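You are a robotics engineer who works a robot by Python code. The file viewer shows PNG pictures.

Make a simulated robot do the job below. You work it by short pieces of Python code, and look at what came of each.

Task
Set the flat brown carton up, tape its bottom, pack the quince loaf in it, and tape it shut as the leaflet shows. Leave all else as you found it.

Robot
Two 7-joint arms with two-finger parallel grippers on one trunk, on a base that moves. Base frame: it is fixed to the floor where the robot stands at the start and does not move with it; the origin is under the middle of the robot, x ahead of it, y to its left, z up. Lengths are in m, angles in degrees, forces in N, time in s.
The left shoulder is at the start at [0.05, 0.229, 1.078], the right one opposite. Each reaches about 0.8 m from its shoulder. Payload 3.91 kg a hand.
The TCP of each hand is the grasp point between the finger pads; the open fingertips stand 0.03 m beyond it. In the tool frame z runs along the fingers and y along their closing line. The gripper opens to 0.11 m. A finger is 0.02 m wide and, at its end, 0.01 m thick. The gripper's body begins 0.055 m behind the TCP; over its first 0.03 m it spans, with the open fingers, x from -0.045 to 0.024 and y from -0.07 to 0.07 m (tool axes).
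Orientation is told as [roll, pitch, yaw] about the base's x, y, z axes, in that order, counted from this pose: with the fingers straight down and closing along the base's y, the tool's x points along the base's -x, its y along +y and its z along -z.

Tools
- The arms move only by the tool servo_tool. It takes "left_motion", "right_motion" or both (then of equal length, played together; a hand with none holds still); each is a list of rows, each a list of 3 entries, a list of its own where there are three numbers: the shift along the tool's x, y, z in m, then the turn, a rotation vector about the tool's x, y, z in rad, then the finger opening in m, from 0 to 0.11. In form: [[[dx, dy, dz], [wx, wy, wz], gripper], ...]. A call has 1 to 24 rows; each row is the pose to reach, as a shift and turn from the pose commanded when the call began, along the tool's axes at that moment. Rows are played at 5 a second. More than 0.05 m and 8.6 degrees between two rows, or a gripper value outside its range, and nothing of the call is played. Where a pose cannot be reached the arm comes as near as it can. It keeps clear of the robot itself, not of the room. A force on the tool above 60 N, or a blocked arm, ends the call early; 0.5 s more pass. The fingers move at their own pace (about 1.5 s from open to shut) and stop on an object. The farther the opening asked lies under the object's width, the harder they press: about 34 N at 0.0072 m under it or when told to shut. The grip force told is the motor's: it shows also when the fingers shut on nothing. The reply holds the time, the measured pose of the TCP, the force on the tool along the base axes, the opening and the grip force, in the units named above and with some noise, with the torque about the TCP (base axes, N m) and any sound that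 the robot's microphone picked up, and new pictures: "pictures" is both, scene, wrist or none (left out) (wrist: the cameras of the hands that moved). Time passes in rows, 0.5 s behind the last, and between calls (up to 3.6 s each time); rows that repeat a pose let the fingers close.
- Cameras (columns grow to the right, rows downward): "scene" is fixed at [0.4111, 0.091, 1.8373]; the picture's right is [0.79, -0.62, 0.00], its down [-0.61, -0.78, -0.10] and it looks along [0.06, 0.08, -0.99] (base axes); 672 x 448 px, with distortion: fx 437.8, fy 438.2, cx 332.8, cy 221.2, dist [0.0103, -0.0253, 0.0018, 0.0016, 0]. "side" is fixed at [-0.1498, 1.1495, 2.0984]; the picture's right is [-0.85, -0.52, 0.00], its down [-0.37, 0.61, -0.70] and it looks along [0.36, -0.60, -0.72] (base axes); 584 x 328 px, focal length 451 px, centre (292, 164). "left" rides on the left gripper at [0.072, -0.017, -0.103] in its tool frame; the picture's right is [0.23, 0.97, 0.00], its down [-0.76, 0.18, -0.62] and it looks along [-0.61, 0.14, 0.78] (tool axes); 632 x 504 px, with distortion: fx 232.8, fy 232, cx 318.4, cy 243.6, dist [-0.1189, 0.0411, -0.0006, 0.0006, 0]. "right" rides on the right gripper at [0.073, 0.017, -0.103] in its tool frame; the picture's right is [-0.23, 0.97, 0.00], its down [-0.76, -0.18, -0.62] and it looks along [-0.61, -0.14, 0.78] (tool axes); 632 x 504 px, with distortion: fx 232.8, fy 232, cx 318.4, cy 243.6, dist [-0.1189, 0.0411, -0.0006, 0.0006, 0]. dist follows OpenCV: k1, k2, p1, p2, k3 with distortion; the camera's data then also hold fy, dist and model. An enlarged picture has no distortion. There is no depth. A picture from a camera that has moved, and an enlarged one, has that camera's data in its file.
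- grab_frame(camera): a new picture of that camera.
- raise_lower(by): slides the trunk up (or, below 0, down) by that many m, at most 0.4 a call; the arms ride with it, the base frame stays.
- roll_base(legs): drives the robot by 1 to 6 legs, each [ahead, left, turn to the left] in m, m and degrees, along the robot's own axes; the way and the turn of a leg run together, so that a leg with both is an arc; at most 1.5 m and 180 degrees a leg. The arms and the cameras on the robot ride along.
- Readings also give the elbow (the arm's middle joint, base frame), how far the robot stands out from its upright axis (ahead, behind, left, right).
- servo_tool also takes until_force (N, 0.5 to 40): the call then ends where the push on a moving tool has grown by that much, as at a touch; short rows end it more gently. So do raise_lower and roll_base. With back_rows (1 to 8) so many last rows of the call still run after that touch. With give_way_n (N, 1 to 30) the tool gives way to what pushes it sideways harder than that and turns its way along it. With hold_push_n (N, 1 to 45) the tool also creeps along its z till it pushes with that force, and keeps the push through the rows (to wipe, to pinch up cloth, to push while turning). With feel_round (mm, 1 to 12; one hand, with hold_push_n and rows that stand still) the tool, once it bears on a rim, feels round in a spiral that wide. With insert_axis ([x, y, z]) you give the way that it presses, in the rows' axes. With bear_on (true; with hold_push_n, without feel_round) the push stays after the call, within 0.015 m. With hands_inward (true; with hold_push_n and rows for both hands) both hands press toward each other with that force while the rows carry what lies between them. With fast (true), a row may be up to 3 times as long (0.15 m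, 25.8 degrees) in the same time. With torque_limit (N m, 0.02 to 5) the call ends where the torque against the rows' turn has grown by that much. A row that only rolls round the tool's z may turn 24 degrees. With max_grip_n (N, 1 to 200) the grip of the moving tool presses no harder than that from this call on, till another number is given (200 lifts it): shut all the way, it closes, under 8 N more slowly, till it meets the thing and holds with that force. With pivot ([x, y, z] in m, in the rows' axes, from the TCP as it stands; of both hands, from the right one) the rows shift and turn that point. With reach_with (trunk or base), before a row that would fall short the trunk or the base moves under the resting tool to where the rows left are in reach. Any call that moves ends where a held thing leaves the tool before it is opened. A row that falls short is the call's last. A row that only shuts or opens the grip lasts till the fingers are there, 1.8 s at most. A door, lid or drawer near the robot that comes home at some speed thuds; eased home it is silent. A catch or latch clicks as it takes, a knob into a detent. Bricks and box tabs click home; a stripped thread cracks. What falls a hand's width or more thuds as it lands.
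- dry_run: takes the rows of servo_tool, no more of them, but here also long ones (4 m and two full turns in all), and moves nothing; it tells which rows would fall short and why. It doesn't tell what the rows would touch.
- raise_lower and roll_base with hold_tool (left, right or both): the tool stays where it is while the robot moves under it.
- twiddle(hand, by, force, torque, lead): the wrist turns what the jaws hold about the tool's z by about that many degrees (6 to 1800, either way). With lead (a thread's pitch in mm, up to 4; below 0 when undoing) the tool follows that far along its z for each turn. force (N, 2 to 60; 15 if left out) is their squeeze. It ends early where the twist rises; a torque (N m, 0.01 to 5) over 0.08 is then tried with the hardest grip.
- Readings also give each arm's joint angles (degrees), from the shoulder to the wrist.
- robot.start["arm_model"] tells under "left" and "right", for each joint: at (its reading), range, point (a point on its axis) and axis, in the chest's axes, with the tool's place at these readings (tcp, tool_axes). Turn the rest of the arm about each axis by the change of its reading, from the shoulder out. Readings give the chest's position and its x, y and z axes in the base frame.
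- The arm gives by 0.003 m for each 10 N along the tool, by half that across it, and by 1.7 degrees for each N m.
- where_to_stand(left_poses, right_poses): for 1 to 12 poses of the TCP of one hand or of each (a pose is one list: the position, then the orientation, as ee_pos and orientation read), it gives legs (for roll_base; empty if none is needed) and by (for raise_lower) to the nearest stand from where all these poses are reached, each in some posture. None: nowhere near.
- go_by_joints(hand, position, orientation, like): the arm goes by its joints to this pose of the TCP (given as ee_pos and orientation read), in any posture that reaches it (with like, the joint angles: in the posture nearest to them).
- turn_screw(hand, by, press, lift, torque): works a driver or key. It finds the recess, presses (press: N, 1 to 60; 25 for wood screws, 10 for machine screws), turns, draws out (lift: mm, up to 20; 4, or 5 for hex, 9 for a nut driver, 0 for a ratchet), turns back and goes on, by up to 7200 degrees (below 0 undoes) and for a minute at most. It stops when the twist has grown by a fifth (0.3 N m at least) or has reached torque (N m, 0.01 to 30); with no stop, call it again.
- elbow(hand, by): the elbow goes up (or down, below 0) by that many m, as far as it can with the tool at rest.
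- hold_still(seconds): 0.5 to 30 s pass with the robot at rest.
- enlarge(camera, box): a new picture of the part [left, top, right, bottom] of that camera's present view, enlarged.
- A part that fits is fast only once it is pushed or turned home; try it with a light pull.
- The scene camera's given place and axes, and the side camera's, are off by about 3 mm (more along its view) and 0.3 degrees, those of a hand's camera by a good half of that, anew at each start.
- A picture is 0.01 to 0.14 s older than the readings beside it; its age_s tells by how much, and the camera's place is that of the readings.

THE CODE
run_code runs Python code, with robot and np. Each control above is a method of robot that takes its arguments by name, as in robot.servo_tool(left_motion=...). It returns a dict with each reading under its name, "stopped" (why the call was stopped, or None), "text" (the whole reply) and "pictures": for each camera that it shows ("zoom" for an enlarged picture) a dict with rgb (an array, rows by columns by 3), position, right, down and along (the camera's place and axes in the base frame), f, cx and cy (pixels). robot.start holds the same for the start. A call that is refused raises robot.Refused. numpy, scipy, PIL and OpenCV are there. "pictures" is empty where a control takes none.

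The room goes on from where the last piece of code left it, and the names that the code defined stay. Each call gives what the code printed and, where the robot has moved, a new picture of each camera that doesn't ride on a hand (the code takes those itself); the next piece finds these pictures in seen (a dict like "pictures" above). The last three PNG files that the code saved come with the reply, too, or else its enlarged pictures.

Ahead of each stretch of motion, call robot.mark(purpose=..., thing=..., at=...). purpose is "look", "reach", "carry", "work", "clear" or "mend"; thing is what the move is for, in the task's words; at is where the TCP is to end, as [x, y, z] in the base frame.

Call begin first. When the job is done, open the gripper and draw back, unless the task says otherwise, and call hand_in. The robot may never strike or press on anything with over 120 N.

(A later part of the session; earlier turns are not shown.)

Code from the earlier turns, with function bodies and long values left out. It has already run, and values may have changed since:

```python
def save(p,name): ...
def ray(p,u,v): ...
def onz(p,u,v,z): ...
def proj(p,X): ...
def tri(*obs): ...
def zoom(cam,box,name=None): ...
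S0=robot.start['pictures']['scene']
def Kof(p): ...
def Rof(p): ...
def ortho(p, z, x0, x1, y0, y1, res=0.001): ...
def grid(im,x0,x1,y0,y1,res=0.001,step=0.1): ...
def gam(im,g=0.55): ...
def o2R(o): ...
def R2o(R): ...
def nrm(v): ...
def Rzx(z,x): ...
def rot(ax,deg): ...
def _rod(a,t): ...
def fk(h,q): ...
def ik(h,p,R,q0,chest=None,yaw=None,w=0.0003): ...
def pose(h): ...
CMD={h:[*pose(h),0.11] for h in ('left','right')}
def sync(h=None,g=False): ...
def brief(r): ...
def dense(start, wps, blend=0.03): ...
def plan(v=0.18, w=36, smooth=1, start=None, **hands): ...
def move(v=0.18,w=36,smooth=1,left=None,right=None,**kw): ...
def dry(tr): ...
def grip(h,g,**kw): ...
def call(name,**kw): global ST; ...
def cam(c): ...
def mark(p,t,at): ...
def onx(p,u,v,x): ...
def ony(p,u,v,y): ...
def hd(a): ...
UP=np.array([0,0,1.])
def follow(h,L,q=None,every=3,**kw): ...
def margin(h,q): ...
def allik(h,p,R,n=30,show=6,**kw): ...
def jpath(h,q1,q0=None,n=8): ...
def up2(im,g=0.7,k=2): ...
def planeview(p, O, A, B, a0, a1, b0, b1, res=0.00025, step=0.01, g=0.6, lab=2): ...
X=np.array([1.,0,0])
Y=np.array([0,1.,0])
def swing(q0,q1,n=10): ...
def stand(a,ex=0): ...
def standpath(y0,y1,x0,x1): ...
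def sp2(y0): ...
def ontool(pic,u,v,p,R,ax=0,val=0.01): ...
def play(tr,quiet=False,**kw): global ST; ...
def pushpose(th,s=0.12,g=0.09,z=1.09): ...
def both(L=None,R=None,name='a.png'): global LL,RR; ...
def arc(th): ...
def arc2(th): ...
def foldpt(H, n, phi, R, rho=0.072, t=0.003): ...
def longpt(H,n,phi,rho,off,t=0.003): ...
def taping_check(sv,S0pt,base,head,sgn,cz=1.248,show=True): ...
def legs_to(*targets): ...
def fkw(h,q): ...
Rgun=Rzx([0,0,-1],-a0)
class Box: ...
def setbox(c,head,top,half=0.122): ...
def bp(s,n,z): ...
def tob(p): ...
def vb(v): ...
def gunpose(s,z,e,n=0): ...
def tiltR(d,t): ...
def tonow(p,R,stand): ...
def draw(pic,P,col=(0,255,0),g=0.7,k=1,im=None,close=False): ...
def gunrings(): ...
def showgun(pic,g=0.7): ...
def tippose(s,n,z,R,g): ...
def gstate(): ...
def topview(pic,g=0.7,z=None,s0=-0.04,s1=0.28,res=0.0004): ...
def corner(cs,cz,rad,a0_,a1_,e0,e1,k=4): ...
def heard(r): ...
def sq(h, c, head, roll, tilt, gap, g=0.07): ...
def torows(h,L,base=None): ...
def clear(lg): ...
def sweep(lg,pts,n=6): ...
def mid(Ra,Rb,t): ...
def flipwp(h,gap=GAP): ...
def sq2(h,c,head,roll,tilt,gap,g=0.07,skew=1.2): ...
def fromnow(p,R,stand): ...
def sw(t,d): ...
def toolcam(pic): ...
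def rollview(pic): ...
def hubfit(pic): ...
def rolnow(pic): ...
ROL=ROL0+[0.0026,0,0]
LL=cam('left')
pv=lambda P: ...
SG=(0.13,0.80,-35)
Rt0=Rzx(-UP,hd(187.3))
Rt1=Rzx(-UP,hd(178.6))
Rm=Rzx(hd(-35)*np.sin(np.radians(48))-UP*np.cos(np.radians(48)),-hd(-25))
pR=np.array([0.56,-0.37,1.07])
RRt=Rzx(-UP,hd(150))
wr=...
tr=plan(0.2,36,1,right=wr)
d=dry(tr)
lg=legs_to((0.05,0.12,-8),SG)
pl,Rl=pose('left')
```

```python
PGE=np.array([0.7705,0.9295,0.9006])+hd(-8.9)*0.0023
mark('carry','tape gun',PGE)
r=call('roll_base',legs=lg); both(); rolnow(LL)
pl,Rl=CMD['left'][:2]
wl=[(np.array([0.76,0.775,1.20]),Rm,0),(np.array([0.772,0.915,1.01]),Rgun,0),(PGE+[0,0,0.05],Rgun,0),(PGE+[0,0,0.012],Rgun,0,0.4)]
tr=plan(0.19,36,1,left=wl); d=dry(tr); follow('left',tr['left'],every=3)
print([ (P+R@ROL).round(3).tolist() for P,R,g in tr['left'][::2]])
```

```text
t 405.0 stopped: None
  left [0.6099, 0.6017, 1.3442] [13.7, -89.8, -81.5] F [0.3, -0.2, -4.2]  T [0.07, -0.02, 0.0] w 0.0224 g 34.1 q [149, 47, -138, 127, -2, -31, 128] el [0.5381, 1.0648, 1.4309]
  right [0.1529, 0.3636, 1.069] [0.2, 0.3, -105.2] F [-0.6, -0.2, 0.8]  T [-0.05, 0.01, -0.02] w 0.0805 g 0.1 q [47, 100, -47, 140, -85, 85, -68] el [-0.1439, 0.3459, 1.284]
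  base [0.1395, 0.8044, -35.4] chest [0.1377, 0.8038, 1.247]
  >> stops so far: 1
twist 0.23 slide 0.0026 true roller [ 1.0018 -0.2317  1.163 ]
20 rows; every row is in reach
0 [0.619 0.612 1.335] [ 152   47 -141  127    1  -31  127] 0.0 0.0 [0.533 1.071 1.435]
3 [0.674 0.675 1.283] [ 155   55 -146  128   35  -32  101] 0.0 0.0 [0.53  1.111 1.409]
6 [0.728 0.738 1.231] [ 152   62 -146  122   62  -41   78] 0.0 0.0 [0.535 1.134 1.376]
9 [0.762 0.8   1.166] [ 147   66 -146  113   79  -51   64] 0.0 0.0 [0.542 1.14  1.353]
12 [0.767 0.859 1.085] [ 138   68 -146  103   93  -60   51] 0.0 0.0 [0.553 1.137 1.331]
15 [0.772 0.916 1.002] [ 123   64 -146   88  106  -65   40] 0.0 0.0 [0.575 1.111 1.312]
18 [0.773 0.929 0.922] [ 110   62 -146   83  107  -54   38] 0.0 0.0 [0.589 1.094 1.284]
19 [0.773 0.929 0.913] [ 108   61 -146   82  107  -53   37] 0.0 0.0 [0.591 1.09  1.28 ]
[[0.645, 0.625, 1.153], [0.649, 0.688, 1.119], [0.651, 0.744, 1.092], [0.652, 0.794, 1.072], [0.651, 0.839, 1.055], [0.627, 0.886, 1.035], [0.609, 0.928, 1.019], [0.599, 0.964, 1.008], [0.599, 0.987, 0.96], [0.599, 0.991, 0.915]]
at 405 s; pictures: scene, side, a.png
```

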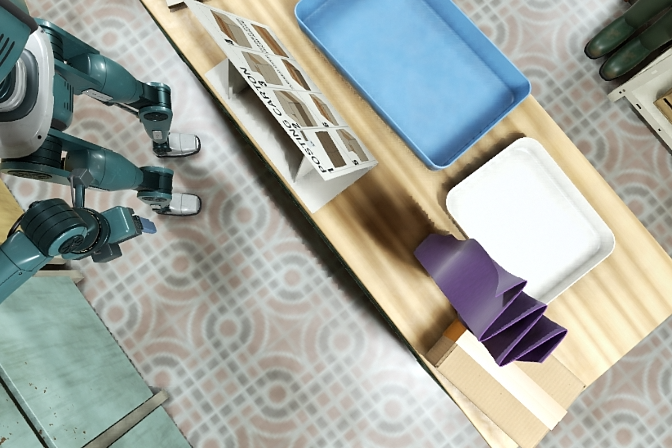

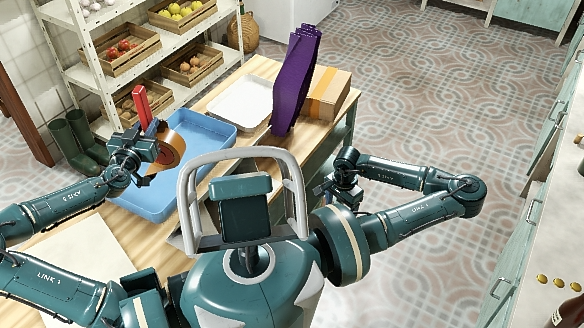

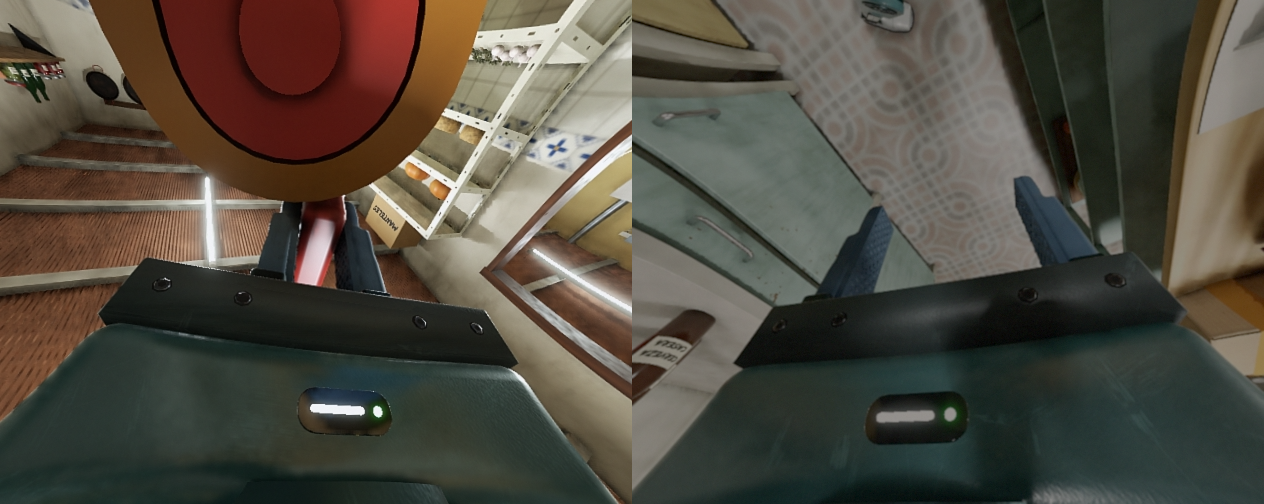

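```python
r=play(tr)
if not r['stopped'] and np.linalg.norm(np.array(r['left_ee_pos'])-PGE)<0.02:
    r=move(0.02,36,0,left=[(PGE+[0,0,-0.004],Rgun,0.0)],until_force=3.5)
both()
```

```text
t 409.3 stopped: None
  left [0.7733, 0.9291, 0.914] [0.0, -0.3, -9.1] F [0.4, 0.1, -5.7]  T [0.03, -0.27, -0.02] w 0.0224 g 34.0 q [94, 68, -122, 83, 95, -62, 40] el [0.5822, 1.1141, 1.2407]
  right [0.153, 0.3641, 1.0693] [0.2, 0.2, -105.2] F [0.6, 0.4, 0.5]  T [-0.02, 0.01, -0.01] w 0.0805 g 0.0 q [47, 100, -47, 140, -85, 85, -68] el [-0.1475, 0.3476, 1.2836]
  base [0.1396, 0.8045, -35.4] chest [0.1389, 0.8031, 1.2463]
  >> left joints allow a turn about the tool's z of: [210.0, -130.0]
  >> stops so far: 1
ended in rows 0 4 of 4
t 410.8 stopped: stopped in row 4 (left hand): the force on the tool changed by as much as was asked; the commanded pose now lies on the row's line, as far along as the tool got
  left [0.7747, 0.9291, 0.9007] [0.0, -0.1, -9.0] F [-0.4, -0.5, -2.6]  T [0.05, -0.25, 0.02] w 0.0224 g 33.8 q [91, 66, -122, 81, 96, -60, 38] el [0.5843, 1.1099, 1.2384]
  right [0.1528, 0.3641, 1.0691] [0.2, 0.3, -105.2] F [-0.3, 0.1, 0.7]  T [0.01, -0.01, 0.01] w 0.0805 g 0.1 q [47, 100, -47, 140, -85, 85, -68] el [-0.1475, 0.3476, 1.2836]
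  base [0.1396, 0.8045, -35.4] chest [0.1386, 0.803, 1.2463]
  >> left joints allow a turn about the tool's z of: [210.0, -130.0]
  >> stops so far: 1
  >> stopped in row 4 (left hand): the force on the tool changed by as much as was asked; the commanded pose now lies on the row's line, as far along as the tool got
at 411 s; pictures: scene, side, a.png
```

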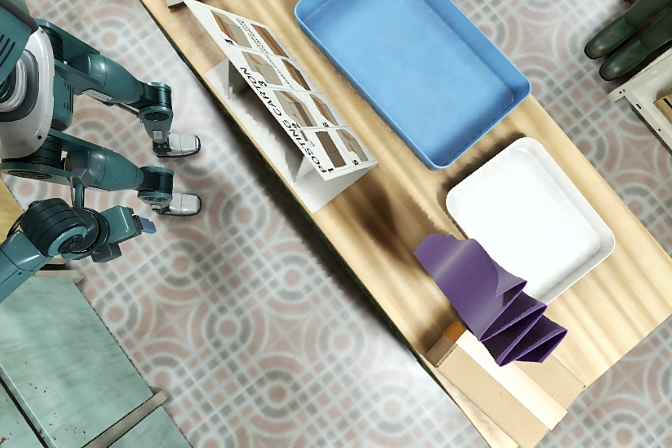

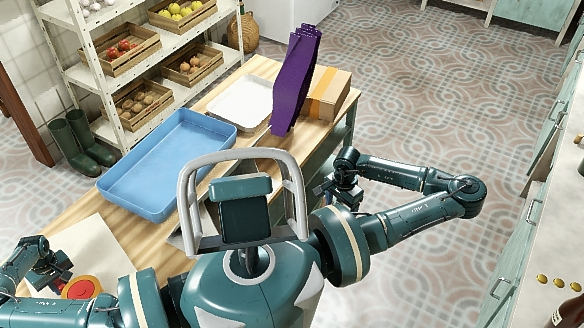

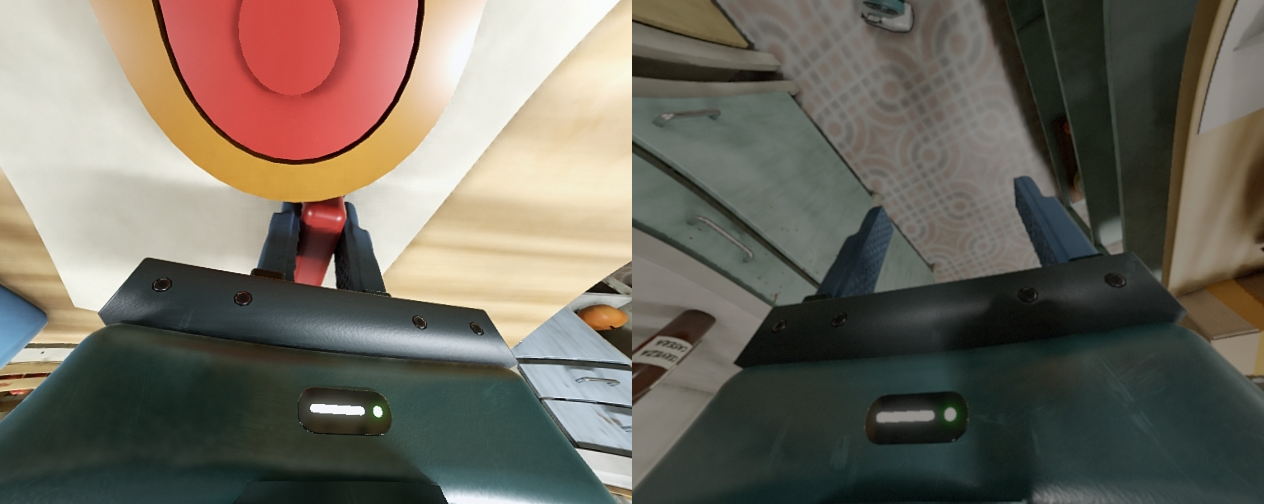

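```python
p=CMD['left'][0].copy(); end=p+[-0.06,0.02,0.19]
mark('clear','tape gun',end)
r=grip('left',0.045,quiet=True)
r=move(0.18,36,1,left=[(p+[0,0,0.07],Rgun,0.06),(end,Rgun,0.09)]); both()
S3=cam('scene'); D3=cam('side')
save(np.hstack([S0['rgb'],S3['rgb']]),'b.png')
D0_=robot.start['pictures'].get('side') or globals().get('D0')
save(np.hstack([D0_['rgb'],D3['rgb'],zoom('side',(285,60,365,130))['rgb']]),'c.png')
```

```text
t 413.7 stopped: None
  left [0.7135, 0.9488, 1.09] [0.1, -0.2, -9.1] F [-0.8, 0.3, -0.6]  T [0.01, 0.05, -0.03] w 0.0903 g 0.0 q [112, 84, -107, 105, 93, -94, 46] el [0.5244, 1.1829, 1.2601]
  right [0.1527, 0.3641, 1.0692] [0.2, 0.3, -105.2] F [-0.8, -0.1, -0.1]  T [-0.02, -0.02, 0.01] w 0.0805 g 0.0 q [47, 100, -47, 140, -85, 85, -68] el [-0.1474, 0.3462, 1.2831]
  base [0.1396, 0.8045, -35.4] chest [0.1385, 0.803, 1.2463]
  >> left joints allow a turn about the tool's z of: [210.0, -120.0]
  >> stops so far: 1
at 414 s; pictures: scene, side, a.png, b.png, c.png
```

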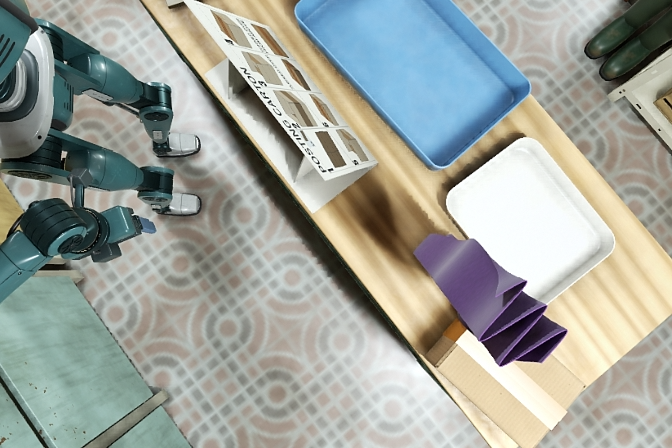

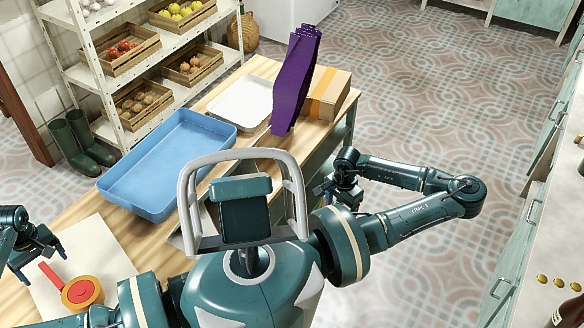

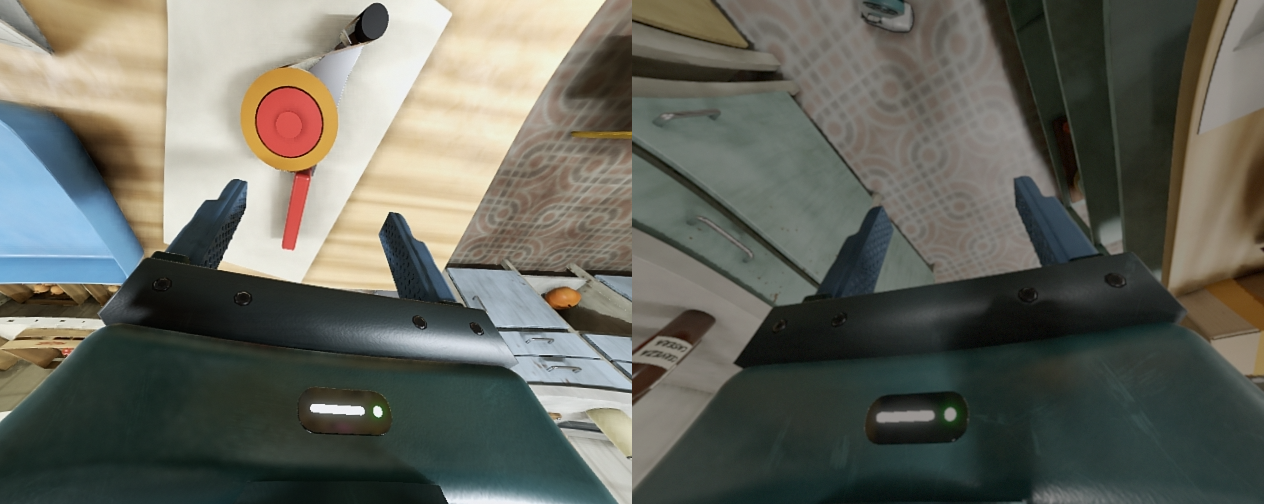

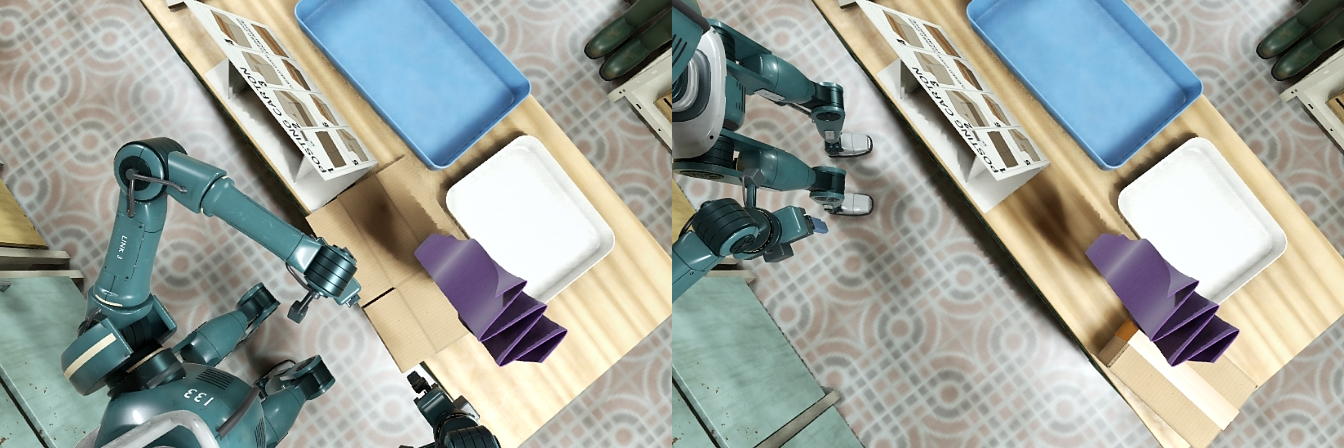

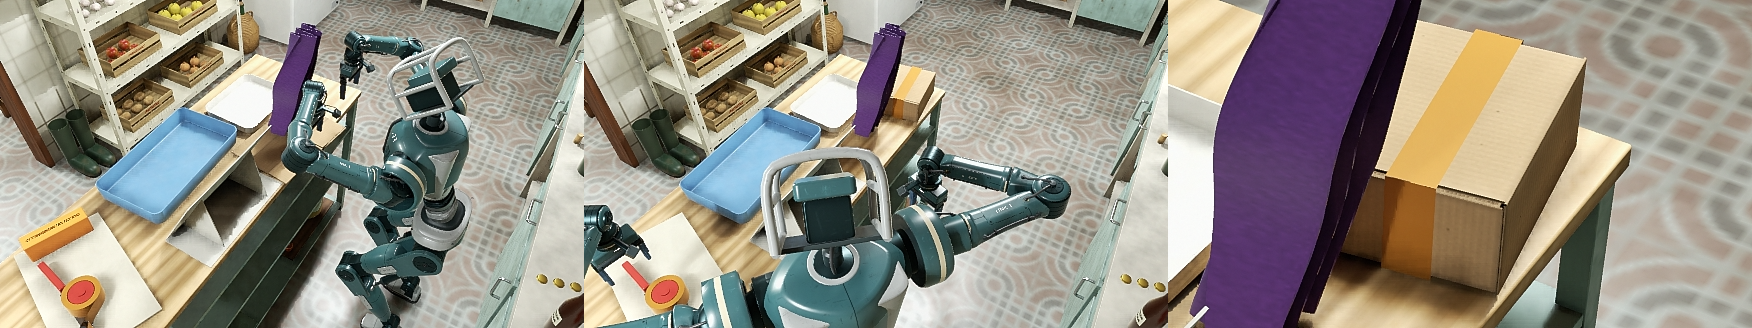

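Request:
hand_in()

```text
Handed in.
```

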